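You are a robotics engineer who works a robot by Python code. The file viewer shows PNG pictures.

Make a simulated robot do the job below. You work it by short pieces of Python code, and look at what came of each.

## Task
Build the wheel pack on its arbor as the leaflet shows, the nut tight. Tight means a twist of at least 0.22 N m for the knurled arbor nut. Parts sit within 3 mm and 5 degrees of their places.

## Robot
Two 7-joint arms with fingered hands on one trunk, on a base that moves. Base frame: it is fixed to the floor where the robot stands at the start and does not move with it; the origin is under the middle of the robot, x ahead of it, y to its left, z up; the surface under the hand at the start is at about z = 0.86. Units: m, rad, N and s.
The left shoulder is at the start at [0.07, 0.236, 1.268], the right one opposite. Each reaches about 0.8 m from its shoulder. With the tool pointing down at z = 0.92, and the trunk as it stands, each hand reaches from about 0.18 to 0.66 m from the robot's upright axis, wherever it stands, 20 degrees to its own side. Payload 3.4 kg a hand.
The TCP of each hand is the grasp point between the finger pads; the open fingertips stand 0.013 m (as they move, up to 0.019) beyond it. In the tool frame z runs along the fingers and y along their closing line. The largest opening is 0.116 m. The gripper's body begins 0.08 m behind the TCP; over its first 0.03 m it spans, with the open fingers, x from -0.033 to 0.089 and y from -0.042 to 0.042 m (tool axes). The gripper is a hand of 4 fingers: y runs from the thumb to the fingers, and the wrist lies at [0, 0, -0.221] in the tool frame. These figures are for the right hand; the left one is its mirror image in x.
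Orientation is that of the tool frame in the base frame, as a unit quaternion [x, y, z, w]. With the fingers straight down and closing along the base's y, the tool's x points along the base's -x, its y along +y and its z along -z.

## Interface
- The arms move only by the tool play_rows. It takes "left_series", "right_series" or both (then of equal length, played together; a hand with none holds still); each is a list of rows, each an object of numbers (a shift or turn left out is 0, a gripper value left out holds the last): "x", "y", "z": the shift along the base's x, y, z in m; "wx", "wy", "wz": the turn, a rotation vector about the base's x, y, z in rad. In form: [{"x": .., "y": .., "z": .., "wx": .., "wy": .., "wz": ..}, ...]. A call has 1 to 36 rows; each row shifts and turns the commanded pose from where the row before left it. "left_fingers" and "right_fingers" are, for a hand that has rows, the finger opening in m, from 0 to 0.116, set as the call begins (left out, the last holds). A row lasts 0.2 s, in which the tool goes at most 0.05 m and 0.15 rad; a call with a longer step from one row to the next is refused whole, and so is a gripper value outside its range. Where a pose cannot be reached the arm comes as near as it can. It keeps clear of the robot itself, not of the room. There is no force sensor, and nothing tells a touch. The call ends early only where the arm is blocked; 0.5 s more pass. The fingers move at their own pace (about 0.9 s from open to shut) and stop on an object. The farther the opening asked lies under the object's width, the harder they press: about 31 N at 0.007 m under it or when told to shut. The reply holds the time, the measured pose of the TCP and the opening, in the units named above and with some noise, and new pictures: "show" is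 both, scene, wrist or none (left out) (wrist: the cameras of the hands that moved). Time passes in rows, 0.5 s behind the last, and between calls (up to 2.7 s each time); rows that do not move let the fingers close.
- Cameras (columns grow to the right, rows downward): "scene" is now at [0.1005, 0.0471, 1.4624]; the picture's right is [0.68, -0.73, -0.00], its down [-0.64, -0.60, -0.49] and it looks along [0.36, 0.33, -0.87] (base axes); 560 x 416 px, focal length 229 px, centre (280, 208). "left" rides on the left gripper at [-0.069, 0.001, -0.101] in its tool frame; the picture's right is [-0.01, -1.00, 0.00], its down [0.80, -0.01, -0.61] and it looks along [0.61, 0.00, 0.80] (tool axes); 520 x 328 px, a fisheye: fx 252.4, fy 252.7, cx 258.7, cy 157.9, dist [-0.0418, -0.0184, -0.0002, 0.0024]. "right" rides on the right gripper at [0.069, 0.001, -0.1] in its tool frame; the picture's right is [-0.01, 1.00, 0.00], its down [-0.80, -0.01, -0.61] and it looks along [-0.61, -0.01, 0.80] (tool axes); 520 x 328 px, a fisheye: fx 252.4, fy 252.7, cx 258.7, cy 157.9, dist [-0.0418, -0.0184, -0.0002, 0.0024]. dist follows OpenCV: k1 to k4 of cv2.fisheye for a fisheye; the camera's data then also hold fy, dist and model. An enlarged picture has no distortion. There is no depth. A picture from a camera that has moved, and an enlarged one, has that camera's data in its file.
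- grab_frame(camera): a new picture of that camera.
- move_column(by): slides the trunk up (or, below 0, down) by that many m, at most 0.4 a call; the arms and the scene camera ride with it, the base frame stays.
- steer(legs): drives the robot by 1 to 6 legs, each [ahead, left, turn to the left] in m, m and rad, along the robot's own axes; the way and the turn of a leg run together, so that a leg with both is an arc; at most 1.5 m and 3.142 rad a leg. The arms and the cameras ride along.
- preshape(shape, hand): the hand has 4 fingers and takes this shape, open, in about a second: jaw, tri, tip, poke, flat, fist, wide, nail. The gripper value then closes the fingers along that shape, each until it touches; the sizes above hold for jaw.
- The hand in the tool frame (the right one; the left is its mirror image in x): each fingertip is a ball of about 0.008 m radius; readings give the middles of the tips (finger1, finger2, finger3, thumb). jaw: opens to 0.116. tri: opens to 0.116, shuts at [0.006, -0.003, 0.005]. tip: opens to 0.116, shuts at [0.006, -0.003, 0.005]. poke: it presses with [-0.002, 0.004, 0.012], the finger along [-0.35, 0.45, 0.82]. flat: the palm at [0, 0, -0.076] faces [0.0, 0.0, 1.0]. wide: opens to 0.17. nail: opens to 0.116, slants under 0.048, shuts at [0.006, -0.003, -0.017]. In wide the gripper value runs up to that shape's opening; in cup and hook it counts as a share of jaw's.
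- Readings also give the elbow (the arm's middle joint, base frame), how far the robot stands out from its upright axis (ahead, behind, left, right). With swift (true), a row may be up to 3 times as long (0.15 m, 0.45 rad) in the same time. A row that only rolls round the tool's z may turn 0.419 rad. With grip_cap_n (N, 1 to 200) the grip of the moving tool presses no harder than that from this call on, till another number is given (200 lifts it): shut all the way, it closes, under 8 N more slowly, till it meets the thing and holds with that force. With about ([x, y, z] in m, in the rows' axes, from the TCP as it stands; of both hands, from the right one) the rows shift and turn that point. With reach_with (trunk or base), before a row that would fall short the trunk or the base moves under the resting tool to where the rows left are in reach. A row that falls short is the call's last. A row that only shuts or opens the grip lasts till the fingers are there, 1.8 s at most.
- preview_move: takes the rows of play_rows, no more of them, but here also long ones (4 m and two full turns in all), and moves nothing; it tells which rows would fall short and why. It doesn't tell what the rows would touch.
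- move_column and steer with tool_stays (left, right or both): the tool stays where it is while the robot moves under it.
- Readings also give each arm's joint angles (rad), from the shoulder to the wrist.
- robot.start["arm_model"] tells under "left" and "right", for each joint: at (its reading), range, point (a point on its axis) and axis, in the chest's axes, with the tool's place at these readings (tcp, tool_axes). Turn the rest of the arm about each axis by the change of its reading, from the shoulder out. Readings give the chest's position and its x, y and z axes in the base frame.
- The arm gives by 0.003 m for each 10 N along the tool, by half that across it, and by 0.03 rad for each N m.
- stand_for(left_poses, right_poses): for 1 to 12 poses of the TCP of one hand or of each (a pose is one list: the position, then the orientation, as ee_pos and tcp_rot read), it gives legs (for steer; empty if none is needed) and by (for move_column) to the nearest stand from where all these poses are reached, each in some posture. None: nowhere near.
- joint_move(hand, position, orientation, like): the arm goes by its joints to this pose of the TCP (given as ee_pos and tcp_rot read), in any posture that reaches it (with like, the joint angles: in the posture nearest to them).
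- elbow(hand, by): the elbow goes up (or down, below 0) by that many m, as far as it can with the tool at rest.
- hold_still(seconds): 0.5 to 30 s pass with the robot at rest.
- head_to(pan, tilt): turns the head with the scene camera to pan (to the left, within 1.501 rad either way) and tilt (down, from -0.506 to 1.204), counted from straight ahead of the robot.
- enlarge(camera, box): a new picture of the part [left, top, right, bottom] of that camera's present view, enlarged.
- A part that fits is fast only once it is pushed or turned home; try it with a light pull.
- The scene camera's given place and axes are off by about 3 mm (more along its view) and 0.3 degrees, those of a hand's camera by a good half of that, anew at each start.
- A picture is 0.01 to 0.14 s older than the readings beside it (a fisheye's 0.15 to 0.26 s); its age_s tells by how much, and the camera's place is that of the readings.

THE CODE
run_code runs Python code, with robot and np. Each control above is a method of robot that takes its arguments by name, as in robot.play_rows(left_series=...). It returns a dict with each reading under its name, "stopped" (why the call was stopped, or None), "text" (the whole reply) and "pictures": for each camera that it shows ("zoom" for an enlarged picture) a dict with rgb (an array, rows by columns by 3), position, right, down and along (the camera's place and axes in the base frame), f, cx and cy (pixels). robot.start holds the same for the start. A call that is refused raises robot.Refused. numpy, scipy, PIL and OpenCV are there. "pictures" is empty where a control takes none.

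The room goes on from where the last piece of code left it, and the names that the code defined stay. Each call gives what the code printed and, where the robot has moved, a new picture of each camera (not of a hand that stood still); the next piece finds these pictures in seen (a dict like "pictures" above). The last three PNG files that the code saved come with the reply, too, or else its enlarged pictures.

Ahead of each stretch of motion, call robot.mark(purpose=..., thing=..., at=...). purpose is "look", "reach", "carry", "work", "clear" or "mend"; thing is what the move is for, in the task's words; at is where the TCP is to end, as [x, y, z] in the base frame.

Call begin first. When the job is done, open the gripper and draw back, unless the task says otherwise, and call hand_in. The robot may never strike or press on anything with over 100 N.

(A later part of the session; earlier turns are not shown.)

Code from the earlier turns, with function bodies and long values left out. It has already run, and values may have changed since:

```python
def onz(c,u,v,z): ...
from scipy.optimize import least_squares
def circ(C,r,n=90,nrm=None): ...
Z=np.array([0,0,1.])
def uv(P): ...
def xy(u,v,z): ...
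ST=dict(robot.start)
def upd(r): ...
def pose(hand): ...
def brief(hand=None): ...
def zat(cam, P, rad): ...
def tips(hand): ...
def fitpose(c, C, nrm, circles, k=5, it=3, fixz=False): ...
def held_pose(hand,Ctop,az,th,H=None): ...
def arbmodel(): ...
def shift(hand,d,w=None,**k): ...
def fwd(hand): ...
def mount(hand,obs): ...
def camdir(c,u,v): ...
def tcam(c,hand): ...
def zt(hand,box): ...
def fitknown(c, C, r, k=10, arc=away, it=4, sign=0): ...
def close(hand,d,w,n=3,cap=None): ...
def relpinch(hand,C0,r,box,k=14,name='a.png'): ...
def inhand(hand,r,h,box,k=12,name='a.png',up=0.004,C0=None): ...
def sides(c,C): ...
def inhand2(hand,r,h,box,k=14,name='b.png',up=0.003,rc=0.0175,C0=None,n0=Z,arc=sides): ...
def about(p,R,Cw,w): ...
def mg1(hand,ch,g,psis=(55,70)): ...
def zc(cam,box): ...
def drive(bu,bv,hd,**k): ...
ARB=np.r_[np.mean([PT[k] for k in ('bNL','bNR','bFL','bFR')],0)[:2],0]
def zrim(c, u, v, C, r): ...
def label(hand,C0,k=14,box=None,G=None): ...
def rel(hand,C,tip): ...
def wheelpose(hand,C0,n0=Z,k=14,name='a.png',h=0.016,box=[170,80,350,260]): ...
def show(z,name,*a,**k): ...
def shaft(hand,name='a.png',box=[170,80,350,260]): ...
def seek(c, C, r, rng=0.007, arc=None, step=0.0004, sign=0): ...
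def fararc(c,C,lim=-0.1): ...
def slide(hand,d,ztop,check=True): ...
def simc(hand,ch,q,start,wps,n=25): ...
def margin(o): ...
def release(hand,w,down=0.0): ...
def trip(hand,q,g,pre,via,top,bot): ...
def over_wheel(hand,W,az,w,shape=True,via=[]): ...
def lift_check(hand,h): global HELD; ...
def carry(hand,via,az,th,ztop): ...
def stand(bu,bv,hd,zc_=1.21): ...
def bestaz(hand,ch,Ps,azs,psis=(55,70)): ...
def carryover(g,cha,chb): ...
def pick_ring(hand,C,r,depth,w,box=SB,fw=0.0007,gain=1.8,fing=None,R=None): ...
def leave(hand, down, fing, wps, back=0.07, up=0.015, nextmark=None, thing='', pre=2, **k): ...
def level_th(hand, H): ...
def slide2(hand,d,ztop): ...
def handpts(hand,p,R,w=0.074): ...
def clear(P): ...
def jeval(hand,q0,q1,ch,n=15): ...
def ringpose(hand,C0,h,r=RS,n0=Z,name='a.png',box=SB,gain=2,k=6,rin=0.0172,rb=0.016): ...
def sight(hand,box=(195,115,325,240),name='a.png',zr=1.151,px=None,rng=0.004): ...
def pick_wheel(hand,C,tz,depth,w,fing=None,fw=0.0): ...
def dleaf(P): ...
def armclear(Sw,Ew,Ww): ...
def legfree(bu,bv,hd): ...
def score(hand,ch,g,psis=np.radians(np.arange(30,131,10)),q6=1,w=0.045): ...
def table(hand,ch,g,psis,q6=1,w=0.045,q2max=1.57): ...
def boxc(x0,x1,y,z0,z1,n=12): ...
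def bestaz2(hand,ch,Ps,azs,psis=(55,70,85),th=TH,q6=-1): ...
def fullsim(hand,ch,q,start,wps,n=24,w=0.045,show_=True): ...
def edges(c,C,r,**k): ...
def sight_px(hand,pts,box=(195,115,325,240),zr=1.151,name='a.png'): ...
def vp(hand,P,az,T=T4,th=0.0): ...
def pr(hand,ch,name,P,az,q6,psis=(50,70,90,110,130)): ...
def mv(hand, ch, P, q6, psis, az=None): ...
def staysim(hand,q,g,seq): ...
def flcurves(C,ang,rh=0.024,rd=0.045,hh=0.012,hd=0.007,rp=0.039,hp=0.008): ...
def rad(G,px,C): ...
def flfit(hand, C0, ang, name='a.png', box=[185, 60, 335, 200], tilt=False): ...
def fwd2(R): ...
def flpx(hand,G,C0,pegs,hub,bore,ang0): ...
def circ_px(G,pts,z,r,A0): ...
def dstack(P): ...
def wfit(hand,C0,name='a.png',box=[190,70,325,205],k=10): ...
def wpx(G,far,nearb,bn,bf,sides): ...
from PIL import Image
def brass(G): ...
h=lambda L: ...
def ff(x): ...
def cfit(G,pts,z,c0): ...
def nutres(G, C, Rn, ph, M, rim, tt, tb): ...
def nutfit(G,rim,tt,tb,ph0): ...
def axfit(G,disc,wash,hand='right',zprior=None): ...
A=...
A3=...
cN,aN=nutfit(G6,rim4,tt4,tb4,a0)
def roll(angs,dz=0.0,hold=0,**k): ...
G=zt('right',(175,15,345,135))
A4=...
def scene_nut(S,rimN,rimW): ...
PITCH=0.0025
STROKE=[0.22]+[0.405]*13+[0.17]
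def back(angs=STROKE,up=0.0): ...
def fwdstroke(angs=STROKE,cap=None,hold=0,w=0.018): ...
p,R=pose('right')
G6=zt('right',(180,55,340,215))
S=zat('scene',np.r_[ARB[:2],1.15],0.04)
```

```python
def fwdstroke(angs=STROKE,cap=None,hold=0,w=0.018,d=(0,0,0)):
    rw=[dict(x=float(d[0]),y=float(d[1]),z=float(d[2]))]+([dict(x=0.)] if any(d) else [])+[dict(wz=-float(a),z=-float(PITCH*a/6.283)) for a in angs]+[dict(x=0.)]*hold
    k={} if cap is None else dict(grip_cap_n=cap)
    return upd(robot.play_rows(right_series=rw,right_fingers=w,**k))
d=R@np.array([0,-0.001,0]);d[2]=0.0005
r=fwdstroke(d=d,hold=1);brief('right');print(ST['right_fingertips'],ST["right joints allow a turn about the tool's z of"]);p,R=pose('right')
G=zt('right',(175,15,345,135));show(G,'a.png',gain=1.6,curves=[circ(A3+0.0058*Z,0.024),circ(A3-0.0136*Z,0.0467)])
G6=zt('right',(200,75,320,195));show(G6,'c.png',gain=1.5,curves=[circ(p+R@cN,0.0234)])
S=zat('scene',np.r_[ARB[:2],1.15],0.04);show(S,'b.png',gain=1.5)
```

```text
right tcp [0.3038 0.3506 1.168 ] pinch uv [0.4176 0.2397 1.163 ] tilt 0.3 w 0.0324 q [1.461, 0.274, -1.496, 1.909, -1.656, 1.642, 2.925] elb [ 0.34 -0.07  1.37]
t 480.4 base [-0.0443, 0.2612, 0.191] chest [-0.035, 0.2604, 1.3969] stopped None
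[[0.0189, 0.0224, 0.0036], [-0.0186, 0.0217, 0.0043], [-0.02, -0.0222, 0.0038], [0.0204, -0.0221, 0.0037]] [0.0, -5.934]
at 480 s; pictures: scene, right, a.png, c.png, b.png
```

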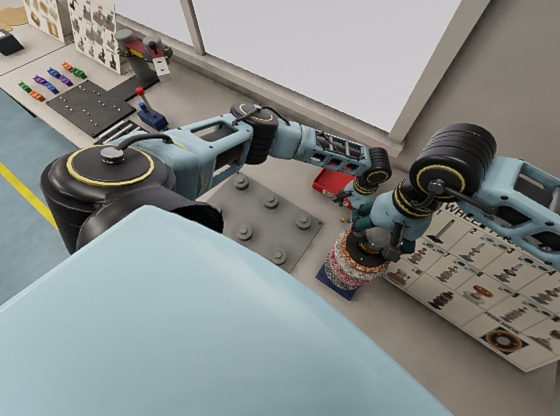

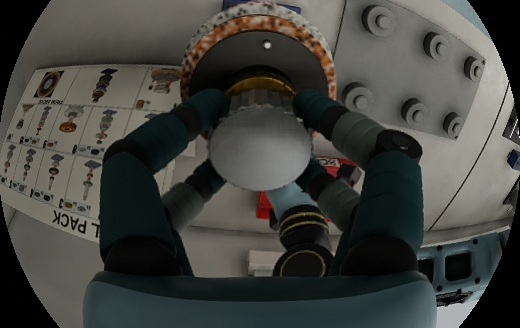

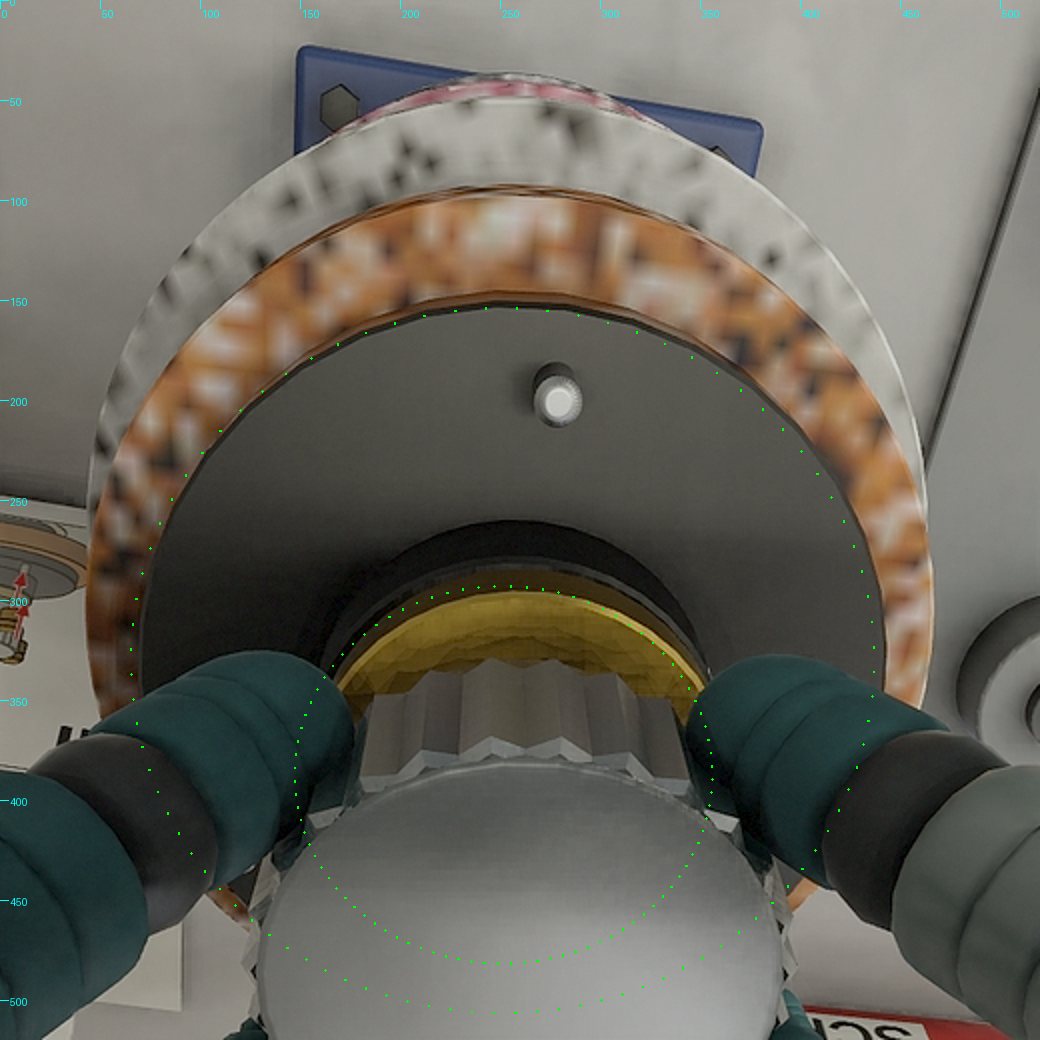

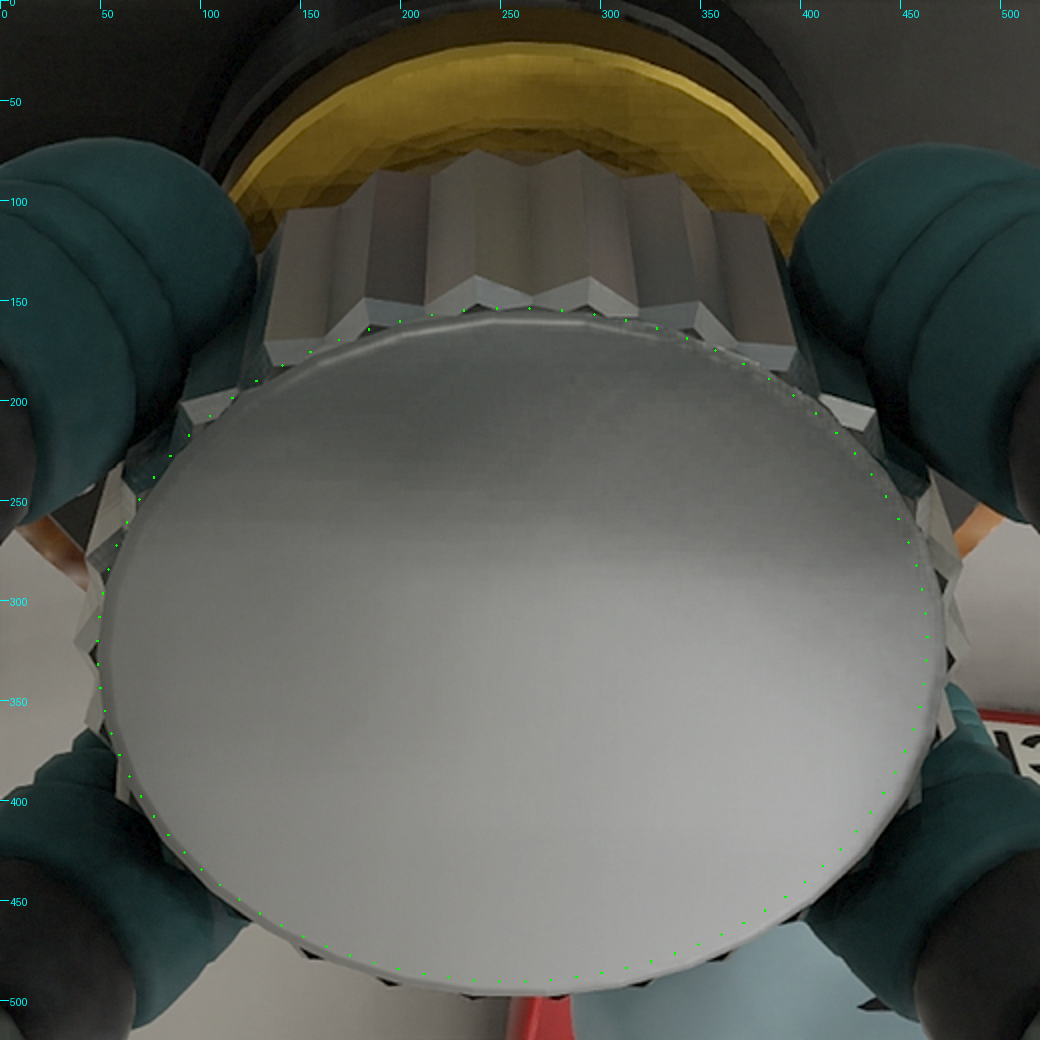

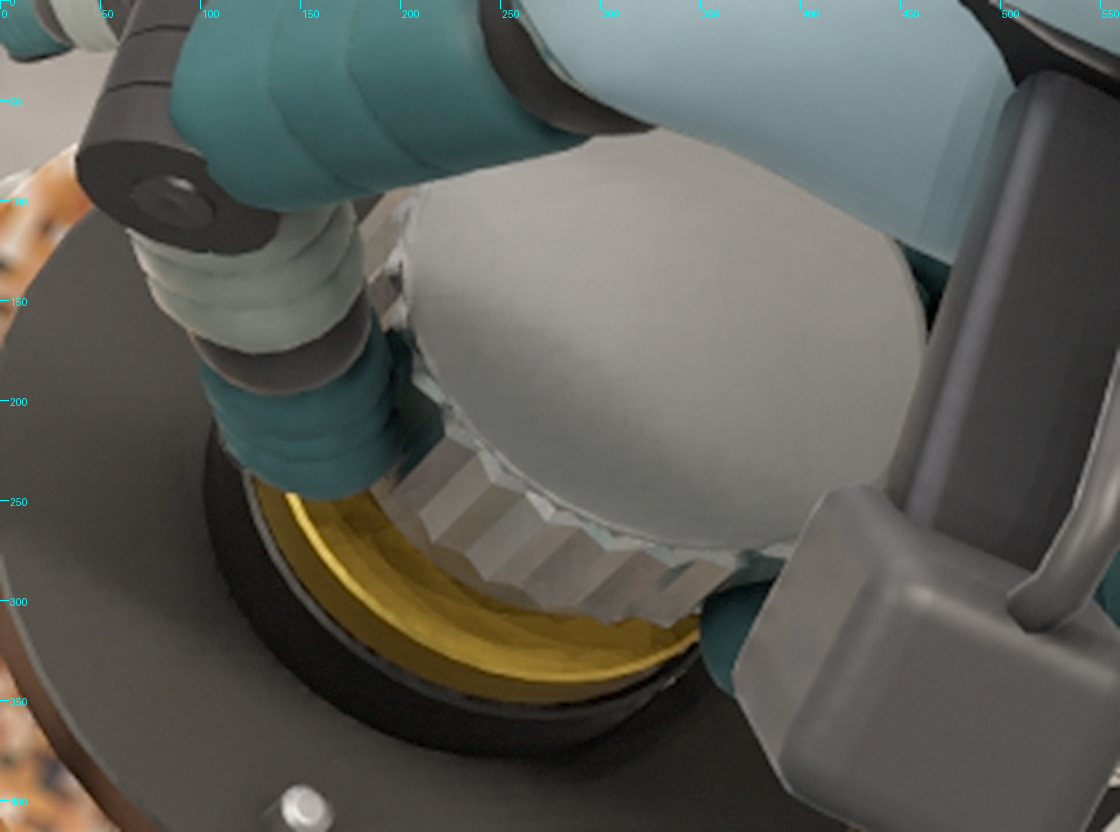

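```python
A5=axfit(G,h([(520,309),(380,328),(270,393),(180,505),(141,640),(650,329),(760,397),(850,512),(884,640)]),h([(520,591),(430,609),(360,662),(610,609),(690,667)]))
rim4=h([(520,313),(375,336),(245,410),(135,530),(99,665),(135,805),(260,920),(390,975),(520,993),(660,975),(790,918),(905,795),(946,655),(910,515),(820,407),(690,338)])
tt4=h([(365,297),(475,275),(590,277),(699,301),(796,345)]);tb4=h([(377,170),(478,149),(581,150),(677,173),(765,214)])
a0=np.arctan2(*(onz(G6,*tt4[0],p[2]+0.005)-p)[1::-1])
cN,aN=nutfit(G6,rim4,tt4,tb4,a0);print('nut top above hub top',((p+R@cN)-A5)[2])
scene_nut(S,h([(408,245),(418,335),(465,425),(550,497),(650,538),(740,550),(915,280)]),h([(290,497),(332,570),(410,640),(500,677),(580,682),(660,660)]))
```

```text
hub top [0.3989 0.2373 1.1312] tool [-0.2  0.2 36.8] [ 0.   0.5  0.2  0.  -0.   0.3 -0.1 -0.3 -0.4 -0.2 -0.2 -0.7  0.   0.3]
top [ 0.5  0.5 -8.3] axis [-0.003  0.003 -1.   ] bottom [ 0.6  0.4 20.7] 2.9
nut top above hub top 0.04504838548621004
nut top over washer top 37.7 [-0.5 -0.2  0.2  0.2  0.2  0.7  0.5] [-0.2 -0.   0.2  0.2 -0.1 -0.2]
at 480 s; pictures: none, as the robot has not moved
```

```python
PITCH=0.002
r=back(up=0.002);r=fwdstroke(cap=20)
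print(ST['right_fingertips'],ST['right_grip_width'],ST['stopped'])
r=back();r=fwdstroke(hold=1)
brief('right');print(ST['right_fingertips'],ST["right joints allow a turn about the tool's z of"]);p,R=pose('right')
G=zt('right',(175,15,345,135));show(G,'a.png',gain=1.6)
G6=zt('right',(200,75,320,195));show(G6,'c.png',gain=1.5,curves=[circ(p+R@cN,0.0234)])
S=zat('scene',np.r_[ARB[:2],1.15],0.04);show(S,'b.png',gain=1.5)
```

```text
[[0.0185, 0.0226, 0.0037], [-0.0188, 0.0215, 0.0043], [-0.019, -0.0213, 0.0041], [0.0189, -0.0232, 0.0044]] 0.0339 None
right tcp [0.3051 0.3501 1.1654] pinch uv [0.4187 0.2388 1.1604] tilt 0.2 w 0.0329 q [1.449, 0.271, -1.503, 1.902, -1.67, 1.639, 2.92] elb [ 0.34 -0.06  1.37]
t 499.8 base [-0.0443, 0.2612, 0.191] chest [-0.0362, 0.2596, 1.3998] stopped None
[[0.0187, 0.023, 0.0036], [-0.0187, 0.0218, 0.0042], [-0.0189, -0.0225, 0.0043], [0.019, -0.0227, 0.0041]] [0.0, -5.76]
at 500 s; pictures: scene, a.png, c.png, b.png
```

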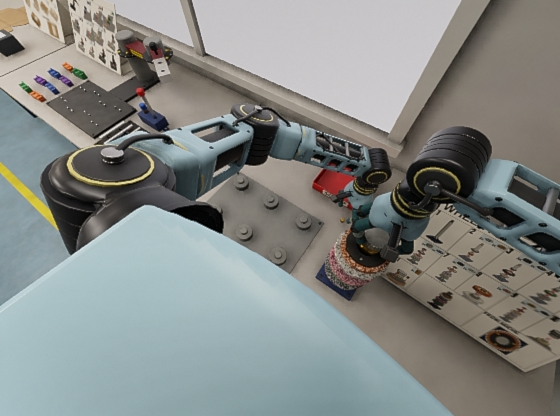

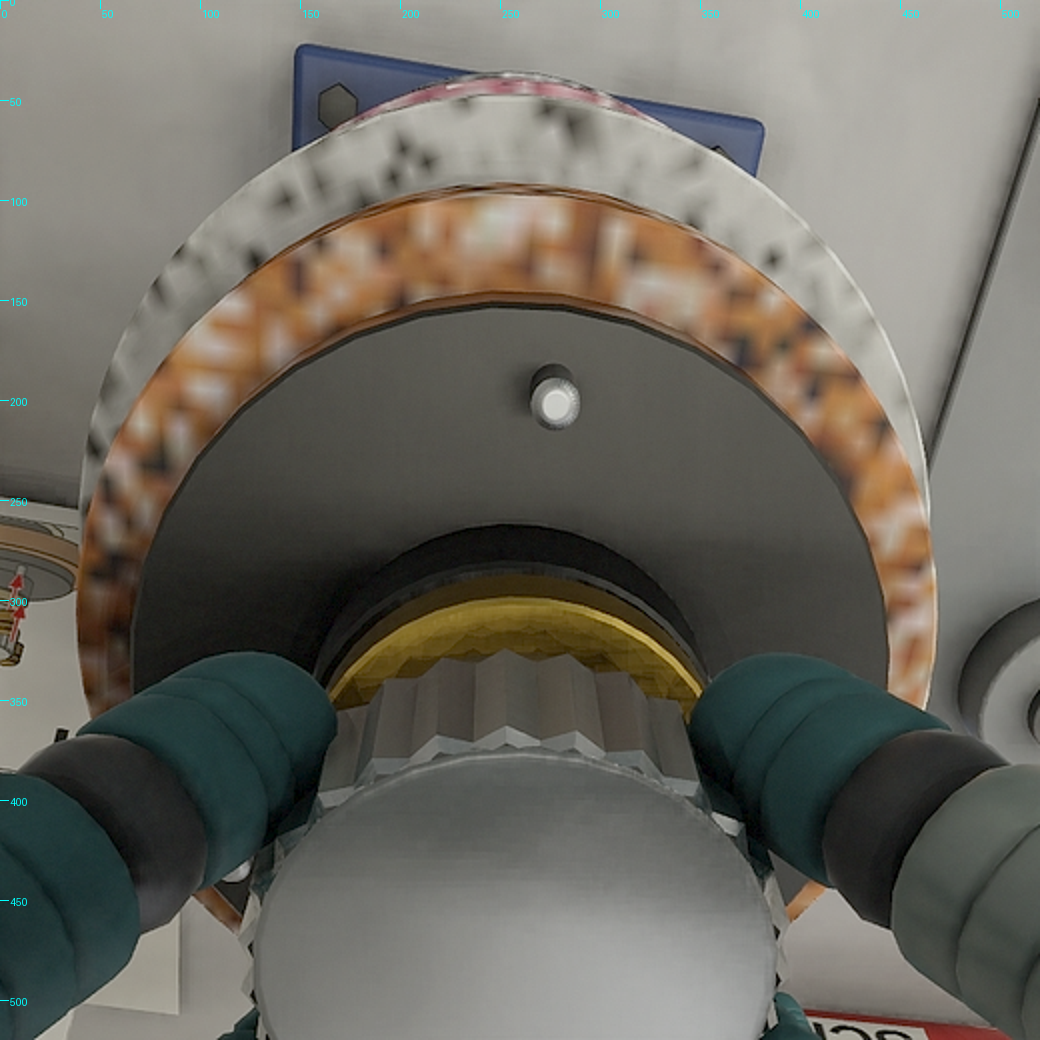

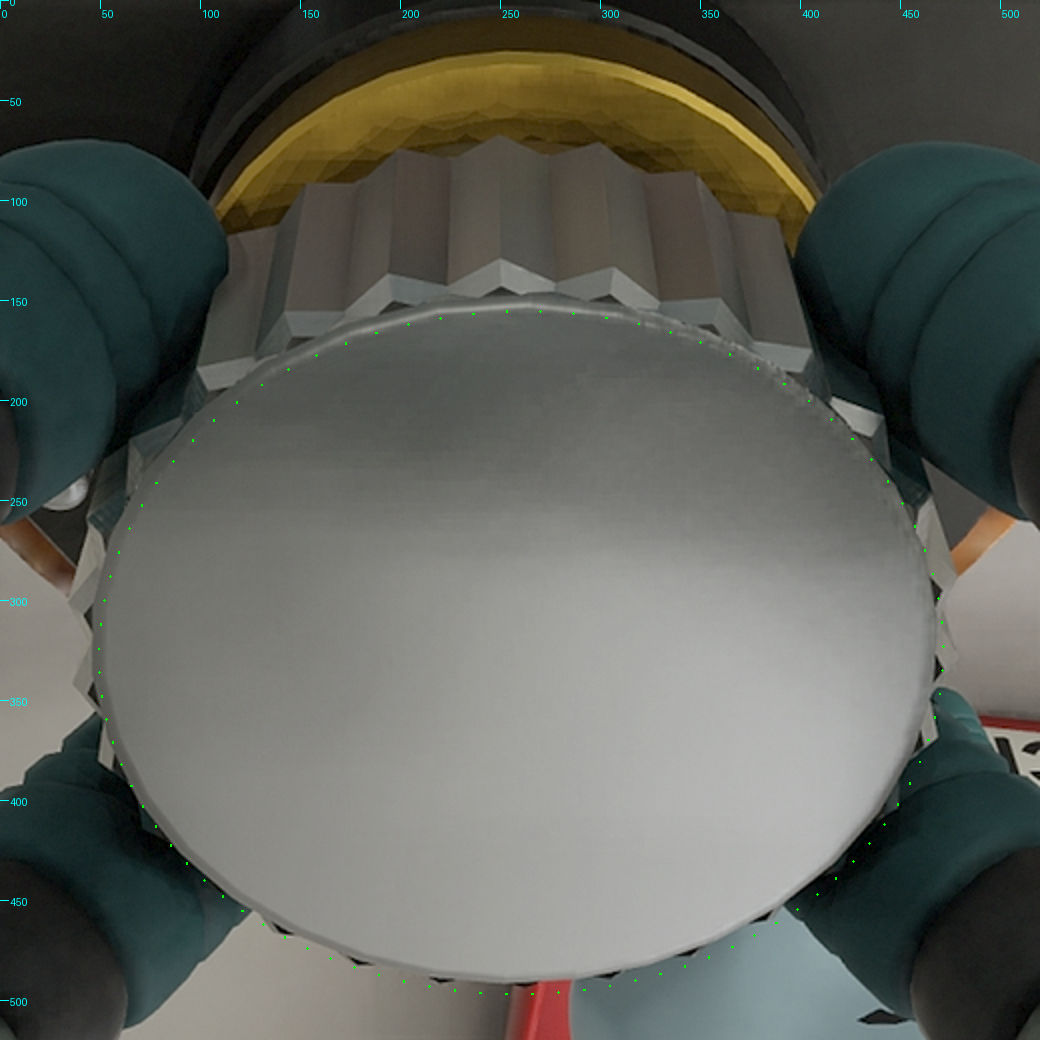

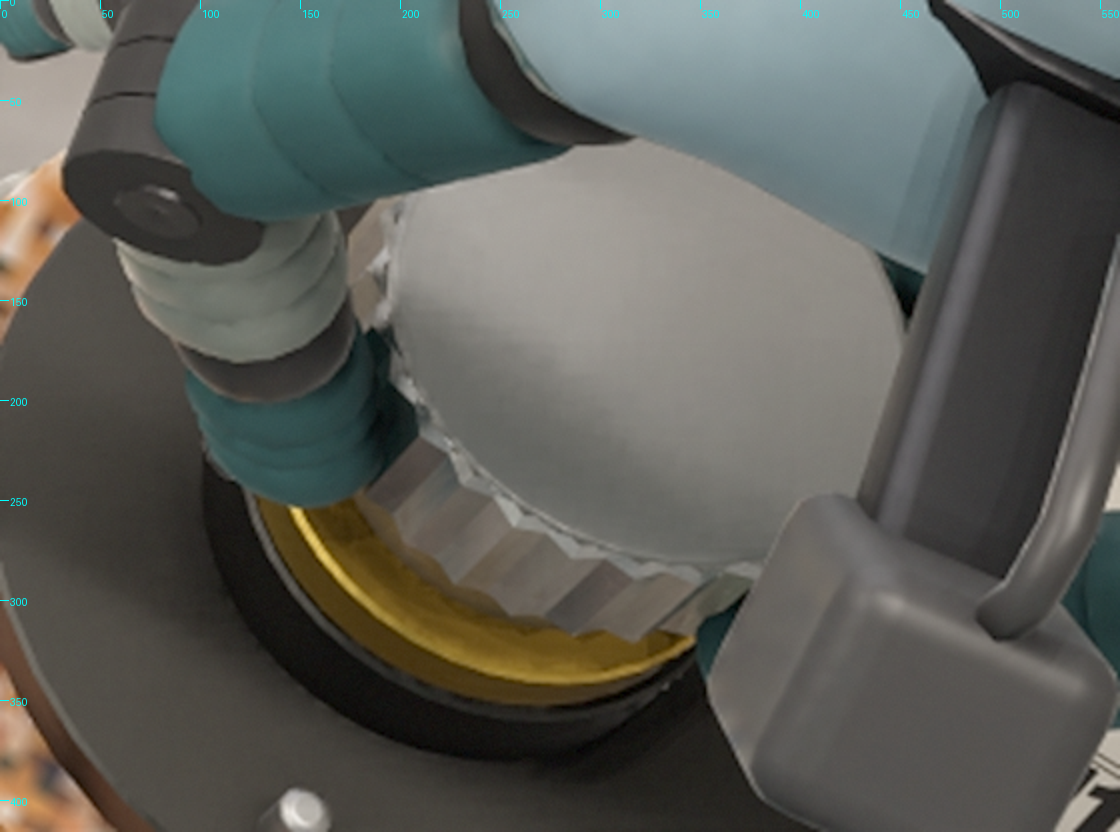

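```python
A5=axfit(G,h([(515,309),(375,328),(262,393),(172,505),(133,640),(650,328),(762,397),(853,512),(888,640)]),h([(518,597),(425,616),(352,672),(610,616),(692,676)]))
rim4=h([(515,295),(370,318),(240,393),(130,512),(93,650),(130,790),(255,908),(385,963),(515,982),(650,963),(782,905),(897,780),(936,640),(900,500),(812,392),(682,322)])
tt4=h([(285,311),(390,273),(501,258),(613,266),(719,298)]);tb4=h([(305,183),(399,149),(499,134),(600,143),(694,172)])
a0=np.arctan2(*(onz(G6,*tt4[0],p[2]+0.005)-p)[1::-1])
cN,aN=nutfit(G6,rim4,tt4,tb4,a0);print('nut top above hub top',((p+R@cN)-A5)[2])
scene_nut(S,h([(392,260),(403,350),(450,440),(535,513),(635,555),(725,565),(895,290)]),h([(293,510),(330,572),(410,643),(500,680),(580,685),(660,662)]))
```

```text
hub top [0.3996 0.2362 1.132 ] tool [ 0.3  0.1 33.4] [-0.   0.4  0.3  0.1 -0.1  0.4 -0.1 -0.3 -0.5 -0.2 -0.3 -0.7 -0.   0.3]
top [ 0.9  0.2 -7.5] axis [ 0.003  0.007 -1.   ] bottom [ 0.8 -0.1 21.5] 2.2
nut top above hub top 0.04093637368867942
nut top over washer top 34.1 [-0.3 -0.2  0.1  0.1  0.3  0.7  0.5] [-0.2 -0.   0.2  0.2 -0.  -0.2]
at 500 s; pictures: none, as the robot has not moved
```

```python
def pair(Ga,Gb,name):
    im=np.vstack([Ga['rgb'],Gb['rgb']]);im=(255*(im/255.)**(1/1.5)).astype(np.uint8);Image.fromarray(im).resize((im.shape[1]*2,im.shape[0]*2),Image.BICUBIC).save(name)
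def knurl(): return zt('right',(195,65,325,125)) 
def crop(G): return dict(rgb=G['rgb'][140:380])
r=back(up=0.0005);upd(robot.hold_still(seconds=0.5)) if False else None
Ka=knurl()
r=fwdstroke(hold=1);Kb=knurl()
brief('right');print(ST['right_fingertips'],ST["right joints allow a turn about the tool's z of"]);p,R=pose('right')
pair(crop(Ka),crop(Kb),'a.png')
S=zat('scene',np.r_[ARB[:2],1.15],0.04);show(S,'b.png',gain=1.5)
```

```text
right tcp [0.2989 0.3564 1.1634] pinch uv [0.4147 0.2471 1.1581] tilt 0.8 w 0.0336 q [1.435, 0.26, -1.501, 1.895, -1.676, 1.648, 2.902] elb [ 0.35 -0.06  1.37]
t 508.6 base [-0.0444, 0.2611, 0.191] chest [-0.0376, 0.267, 1.4003] stopped None
[[0.0195, 0.0147, 0.0031], [-0.0189, 0.0191, 0.0033], [-0.0193, 0.0151, -0.0156], [0.0177, -0.0308, 0.0043]] [0.0, -5.934]
at 509 s; pictures: scene, right, a.png, b.png
```

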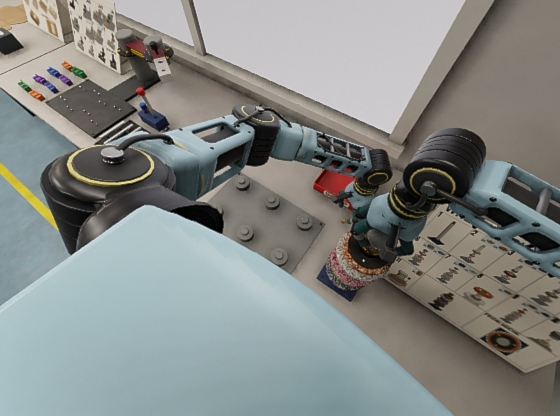

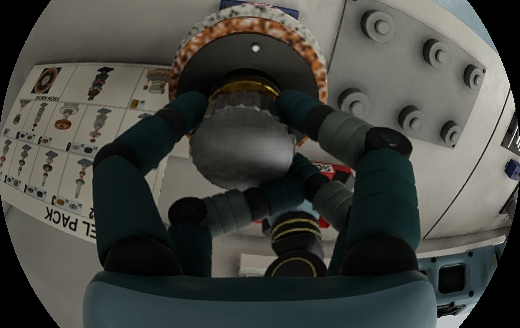

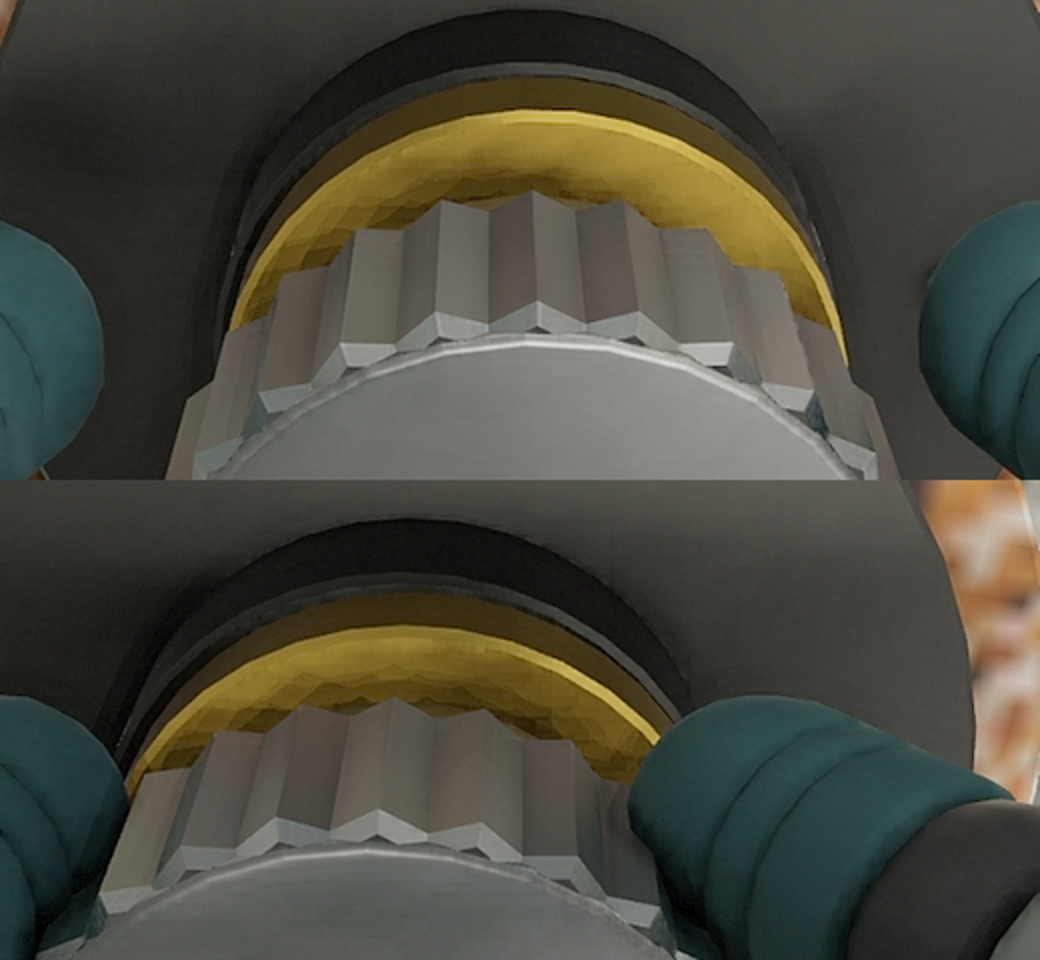

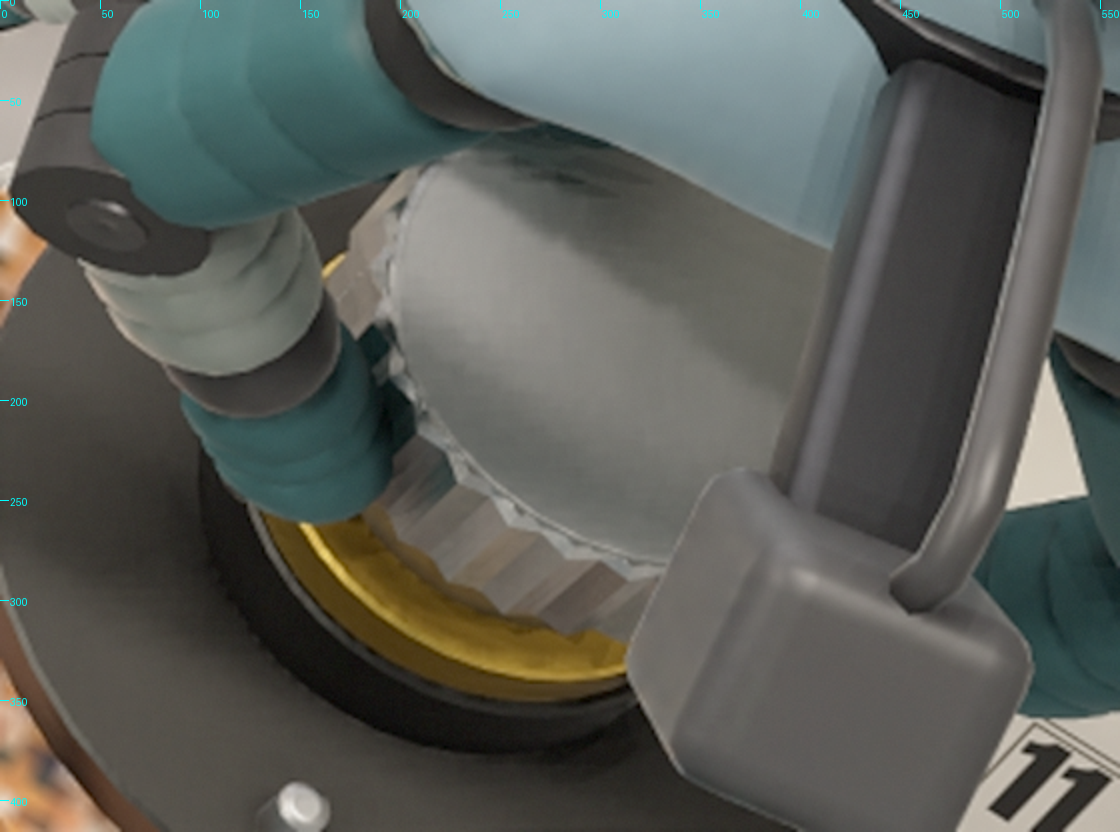

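```python
close('right',[0,0,0],0.052,n=2)
brief('right');print(ST['right_fingertips']);p,R=pose('right')
G=zt('right',(175,15,345,135));show(G,'a.png',gain=1.6)
G6=zt('right',(200,75,320,195));show(G6,'c.png',gain=1.5,curves=[circ(p+R@cN,0.0234)])
S=zat('scene',np.r_[ARB[:2],1.14],0.035);show(S,'b.png',gain=1.7)
```

```text
right tcp [0.2987 0.358  1.1772] pinch uv [0.4152 0.2484 1.1726] tilt 1.1 w 0.0514 q [1.456, 0.262, -1.48, 1.906, -1.674, 1.656, 2.927] elb [ 0.35 -0.06  1.37]
t 510.3 base [-0.0444, 0.2613, 0.191] chest [-0.0435, 0.266, 1.4011] stopped None
[[0.0193, 0.0345, 0.0046], [-0.0196, 0.0341, 0.0045], [-0.0194, -0.0192, -0.0035], [0.0182, -0.0352, 0.0058]]
at 510 s; pictures: scene, right, a.png, c.png, b.png
```

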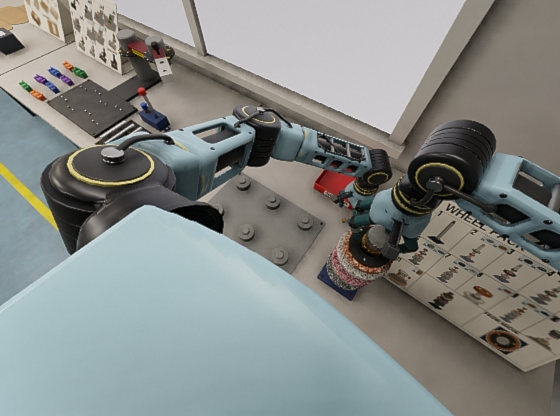

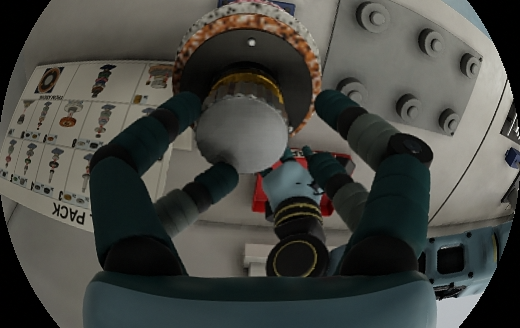

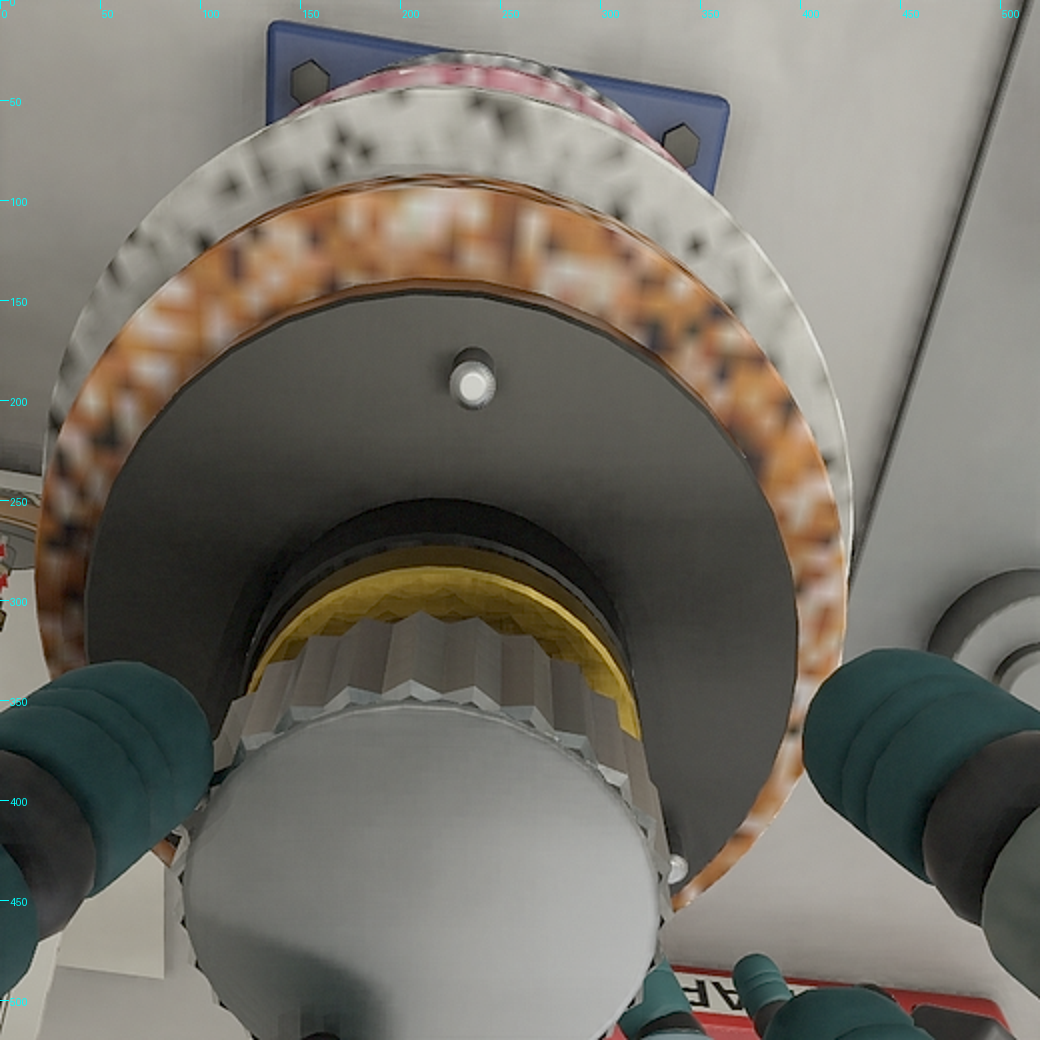

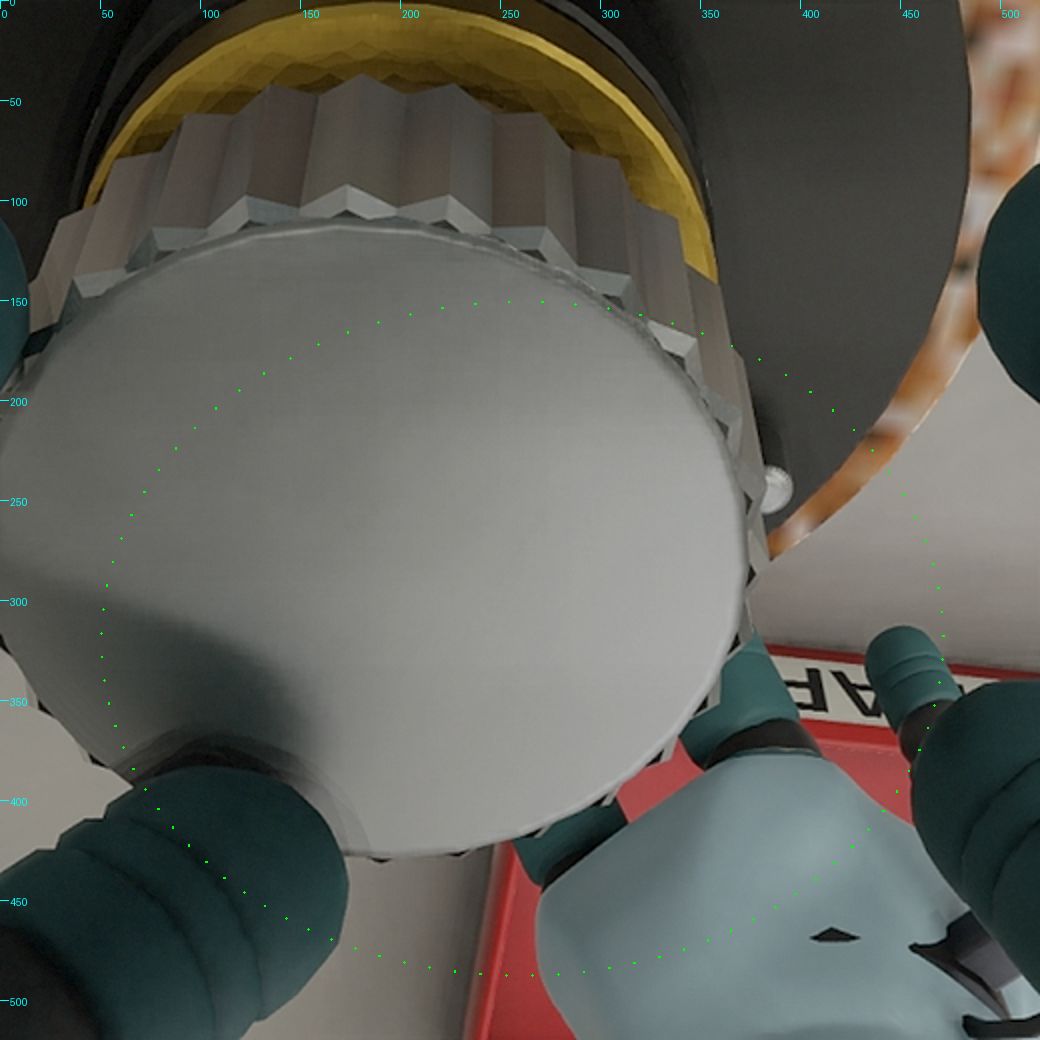

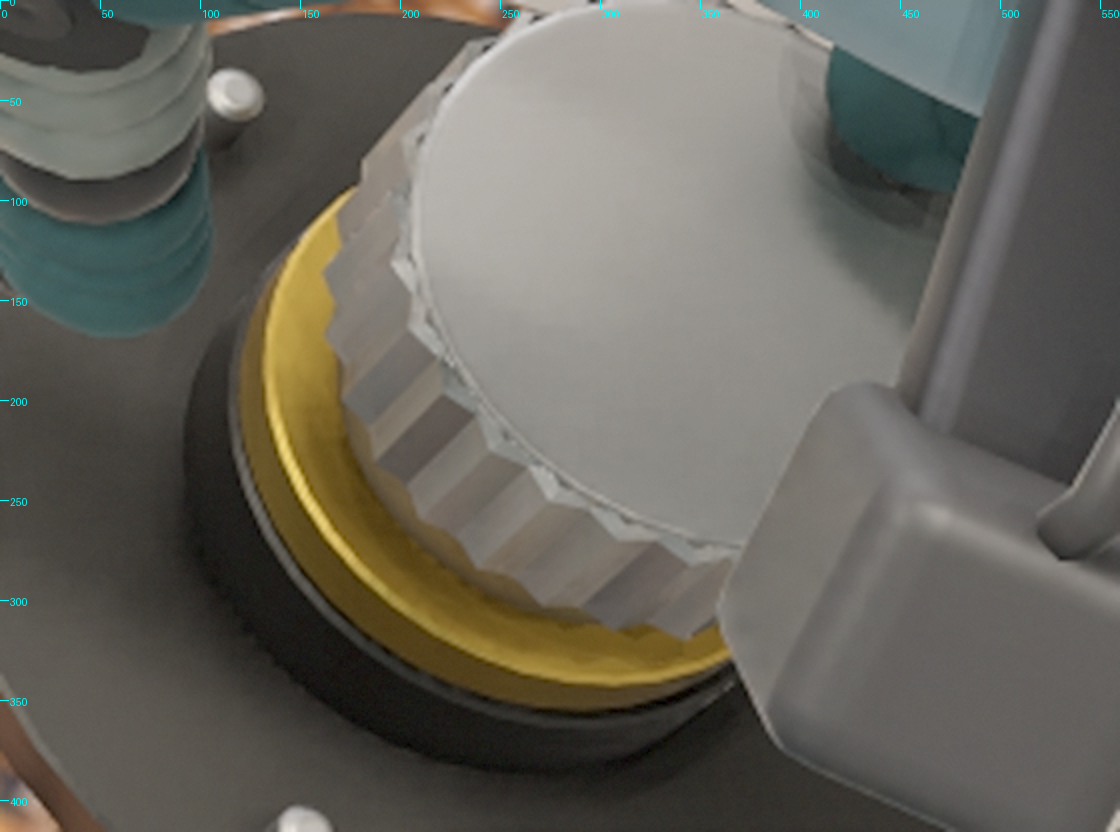

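```python
robot.mark(purpose='clear',thing='knurled arbor nut',at=(p+0.022*Z).tolist())
upd(robot.play_rows(right_series=[dict(z=0.012),dict(z=0.014),dict(z=0.007),dict(x=0.),dict(x=0.)]))
brief('right');print(ST['right_fingertips']);p,R=pose('right')
G=zt('right',(175,5,345,175));show(G,'a.png',gain=1.6)
S=zat('scene',np.r_[ARB[:2],1.145],0.04);show(S,'b.png',gain=1.7)
```

```text
right tcp [0.3033 0.3499 1.1982] pinch uv [0.4169 0.2391 1.1931] tilt 0.5 w 0.0517 q [1.482, 0.267, -1.436, 1.906, -1.613, 1.696, 2.929] elb [ 0.34 -0.07  1.38]
t 511.8 base [-0.0443, 0.2612, 0.191] chest [-0.0354, 0.2623, 1.4008] stopped None
[[0.0193, 0.0345, 0.0046], [-0.0196, 0.0341, 0.0045], [-0.0186, -0.0353, 0.0042], [0.017, -0.0339, 0.0047]]
at 512 s; pictures: scene, right, left, a.png, b.png
```

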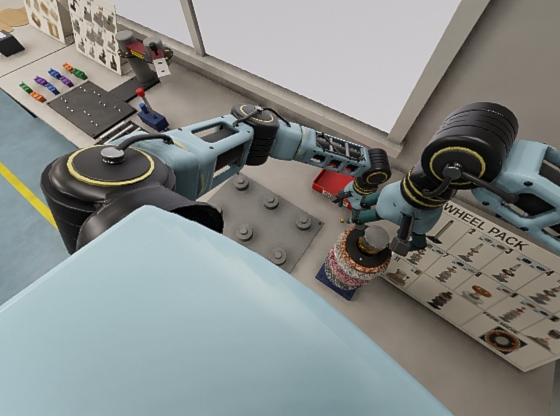

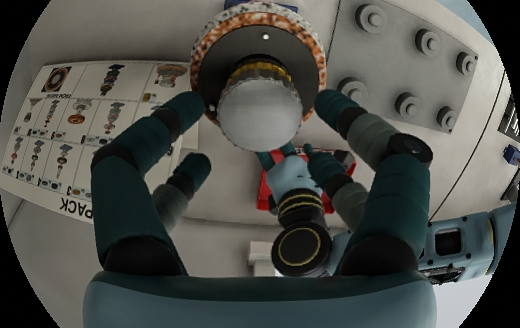

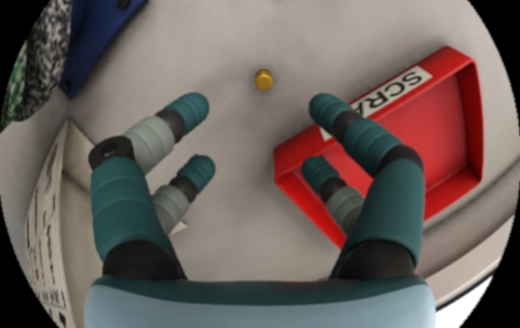

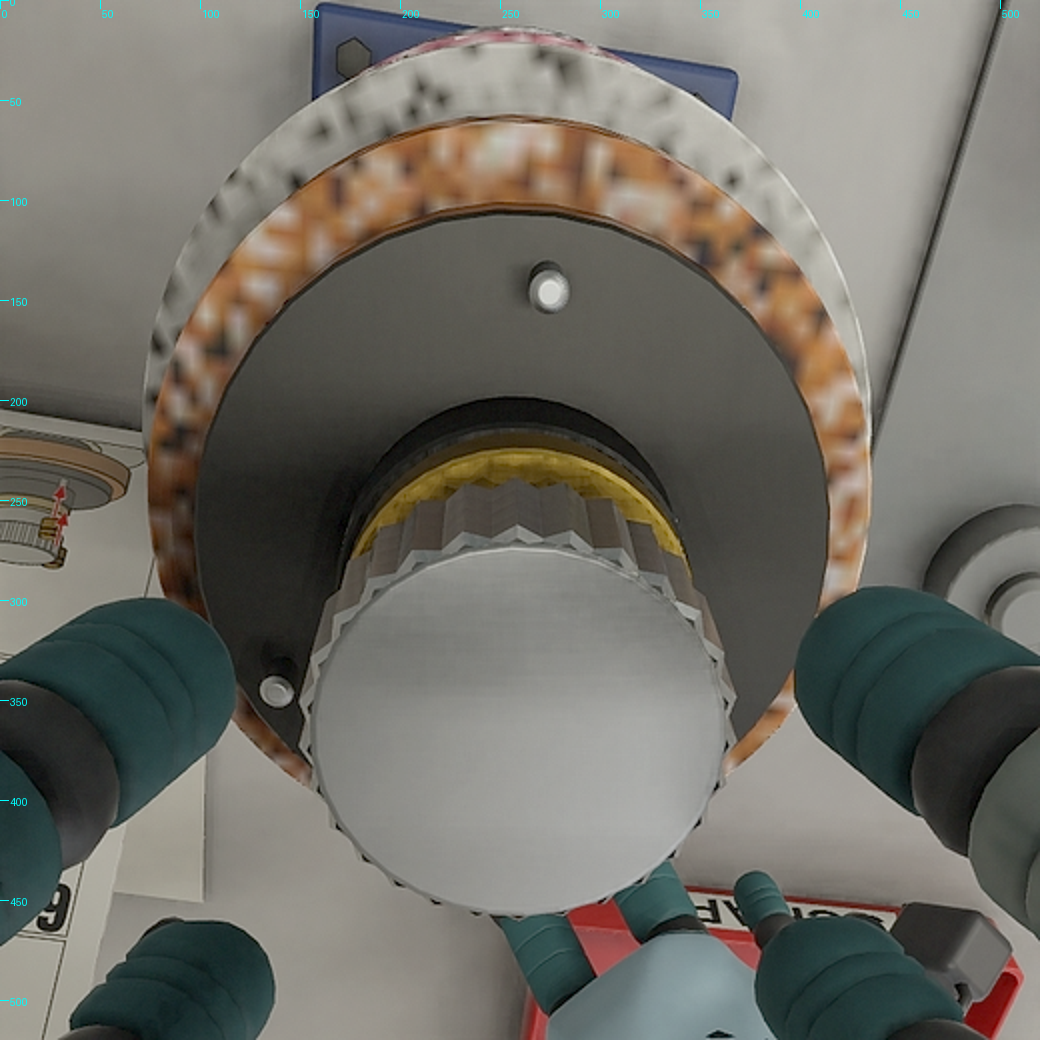

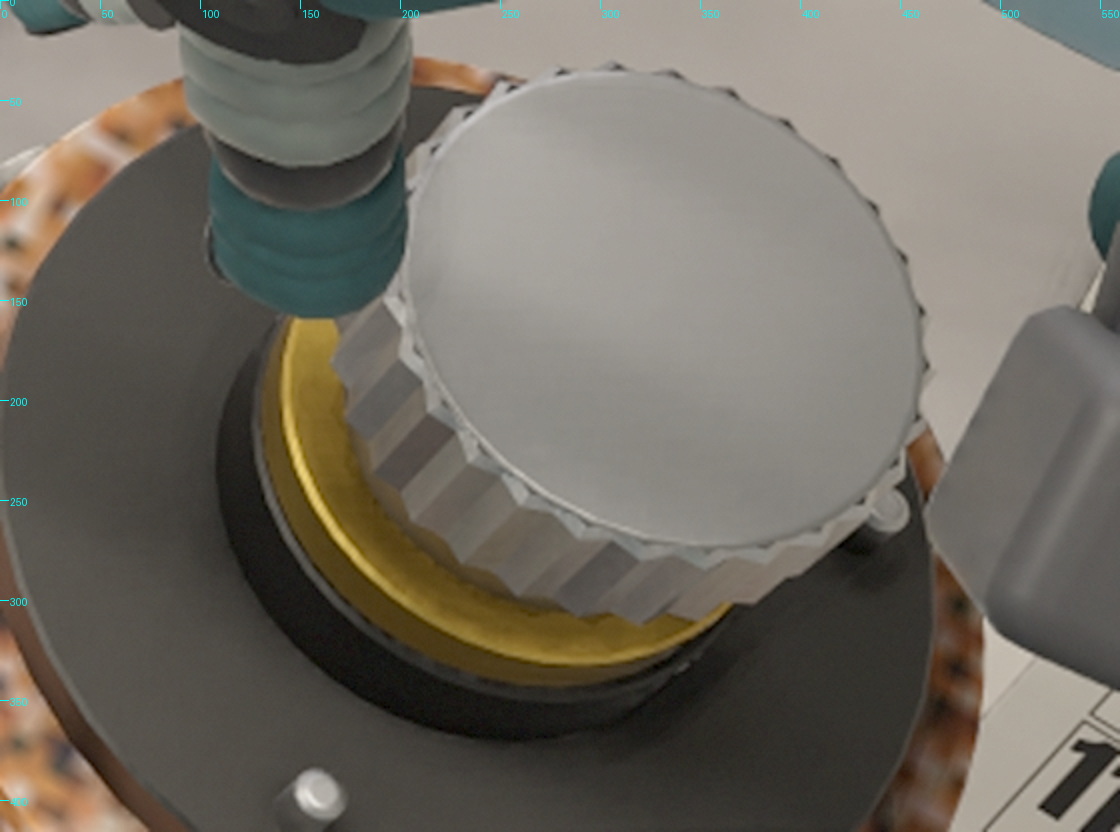

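```python
brief('right');p,R=pose('right')
G=zt('right',(175,5,345,175));S=zat('scene',np.r_[ARB[:2],1.145],0.04)
rimS=h([(610,72),(510,92),(440,160),(412,260),(430,370),(500,470),(600,528),(710,547),(820,525),(895,450),(920,350),(895,245),(820,155),(720,92)])
rimW=h([(283,390),(300,490),(370,585),(470,645),(570,664),(660,650),(720,620)])
zN=scene_nut(S,rimS,rimW)
A6=axfit(G,h([(520,215),(400,235),(290,300),(220,400),(196,520),(640,237),(740,305),(805,400),(829,520)]),h([(520,448),(440,465),(375,515),(600,465),(665,520)]))
rimG=h([(515,547),(420,568),(345,630),(312,730),(335,820),(420,892),(520,914),(620,890),(700,820),(724,730),(695,635),(620,570)])
s=least_squares(lambda c:[rad(G,q,c)-0.0234 for q in rimG],p-0.03*Z,x_scale=0.001);print('nut top',uv(s.x),(s.fun*1e3).round(1),'over hub',(s.x-A6)*1e3)
show(G,'a.png',gain=1.6,curves=[circ(s.x,0.0234),circ(A6+0.0058*Z,0.024),circ(A6-0.0136*Z,0.0467)])
S2=zat('scene',xy(0.385,0.232,1.142),0.018);show(S2,'b.png',gain=1.8)
Lf=zc('scene',(383,262,408,284));show(Lf,'c.png',gain=1.3)
```

```text
right tcp [0.3033 0.3499 1.1982] pinch uv [0.4169 0.2391 1.1931] tilt 0.5 w 0.0517 q [1.482, 0.267, -1.436, 1.906, -1.613, 1.696, 2.929] elb [ 0.34 -0.07  1.38]
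t 511.8 base [-0.0443, 0.2612, 0.191] chest [-0.0354, 0.2623, 1.4008] stopped None
nut top over washer top 33.2 [-0.4 -0.5 -1.2 -1.4 -0.4  0.5  0.5  0.4  0.7  0.4  0.3  0.5 -0.1 -0.1] [-0.3  0.3  0.2 -0.1 -0.3 -0.2  0.3]
hub top [0.3979 0.2372 1.1328] tool [-0.2  0.3 65.4] [-0.2 -0.   0.4  0.3 -0.2  0.2  0.1 -0.  -0.4 -0.2 -0.3 -0.2  0.1  0.3]
nut top [0.3977 0.2372 1.1725] [-0.1  0.1  0.1 -0.   0.2 -0.2 -0.1 -0.   0.3 -0.  -0.  -0.1] over hub [-0.14121294 -0.09265834 39.76812406]
at 512 s; pictures: a.png, b.png, c.png
```

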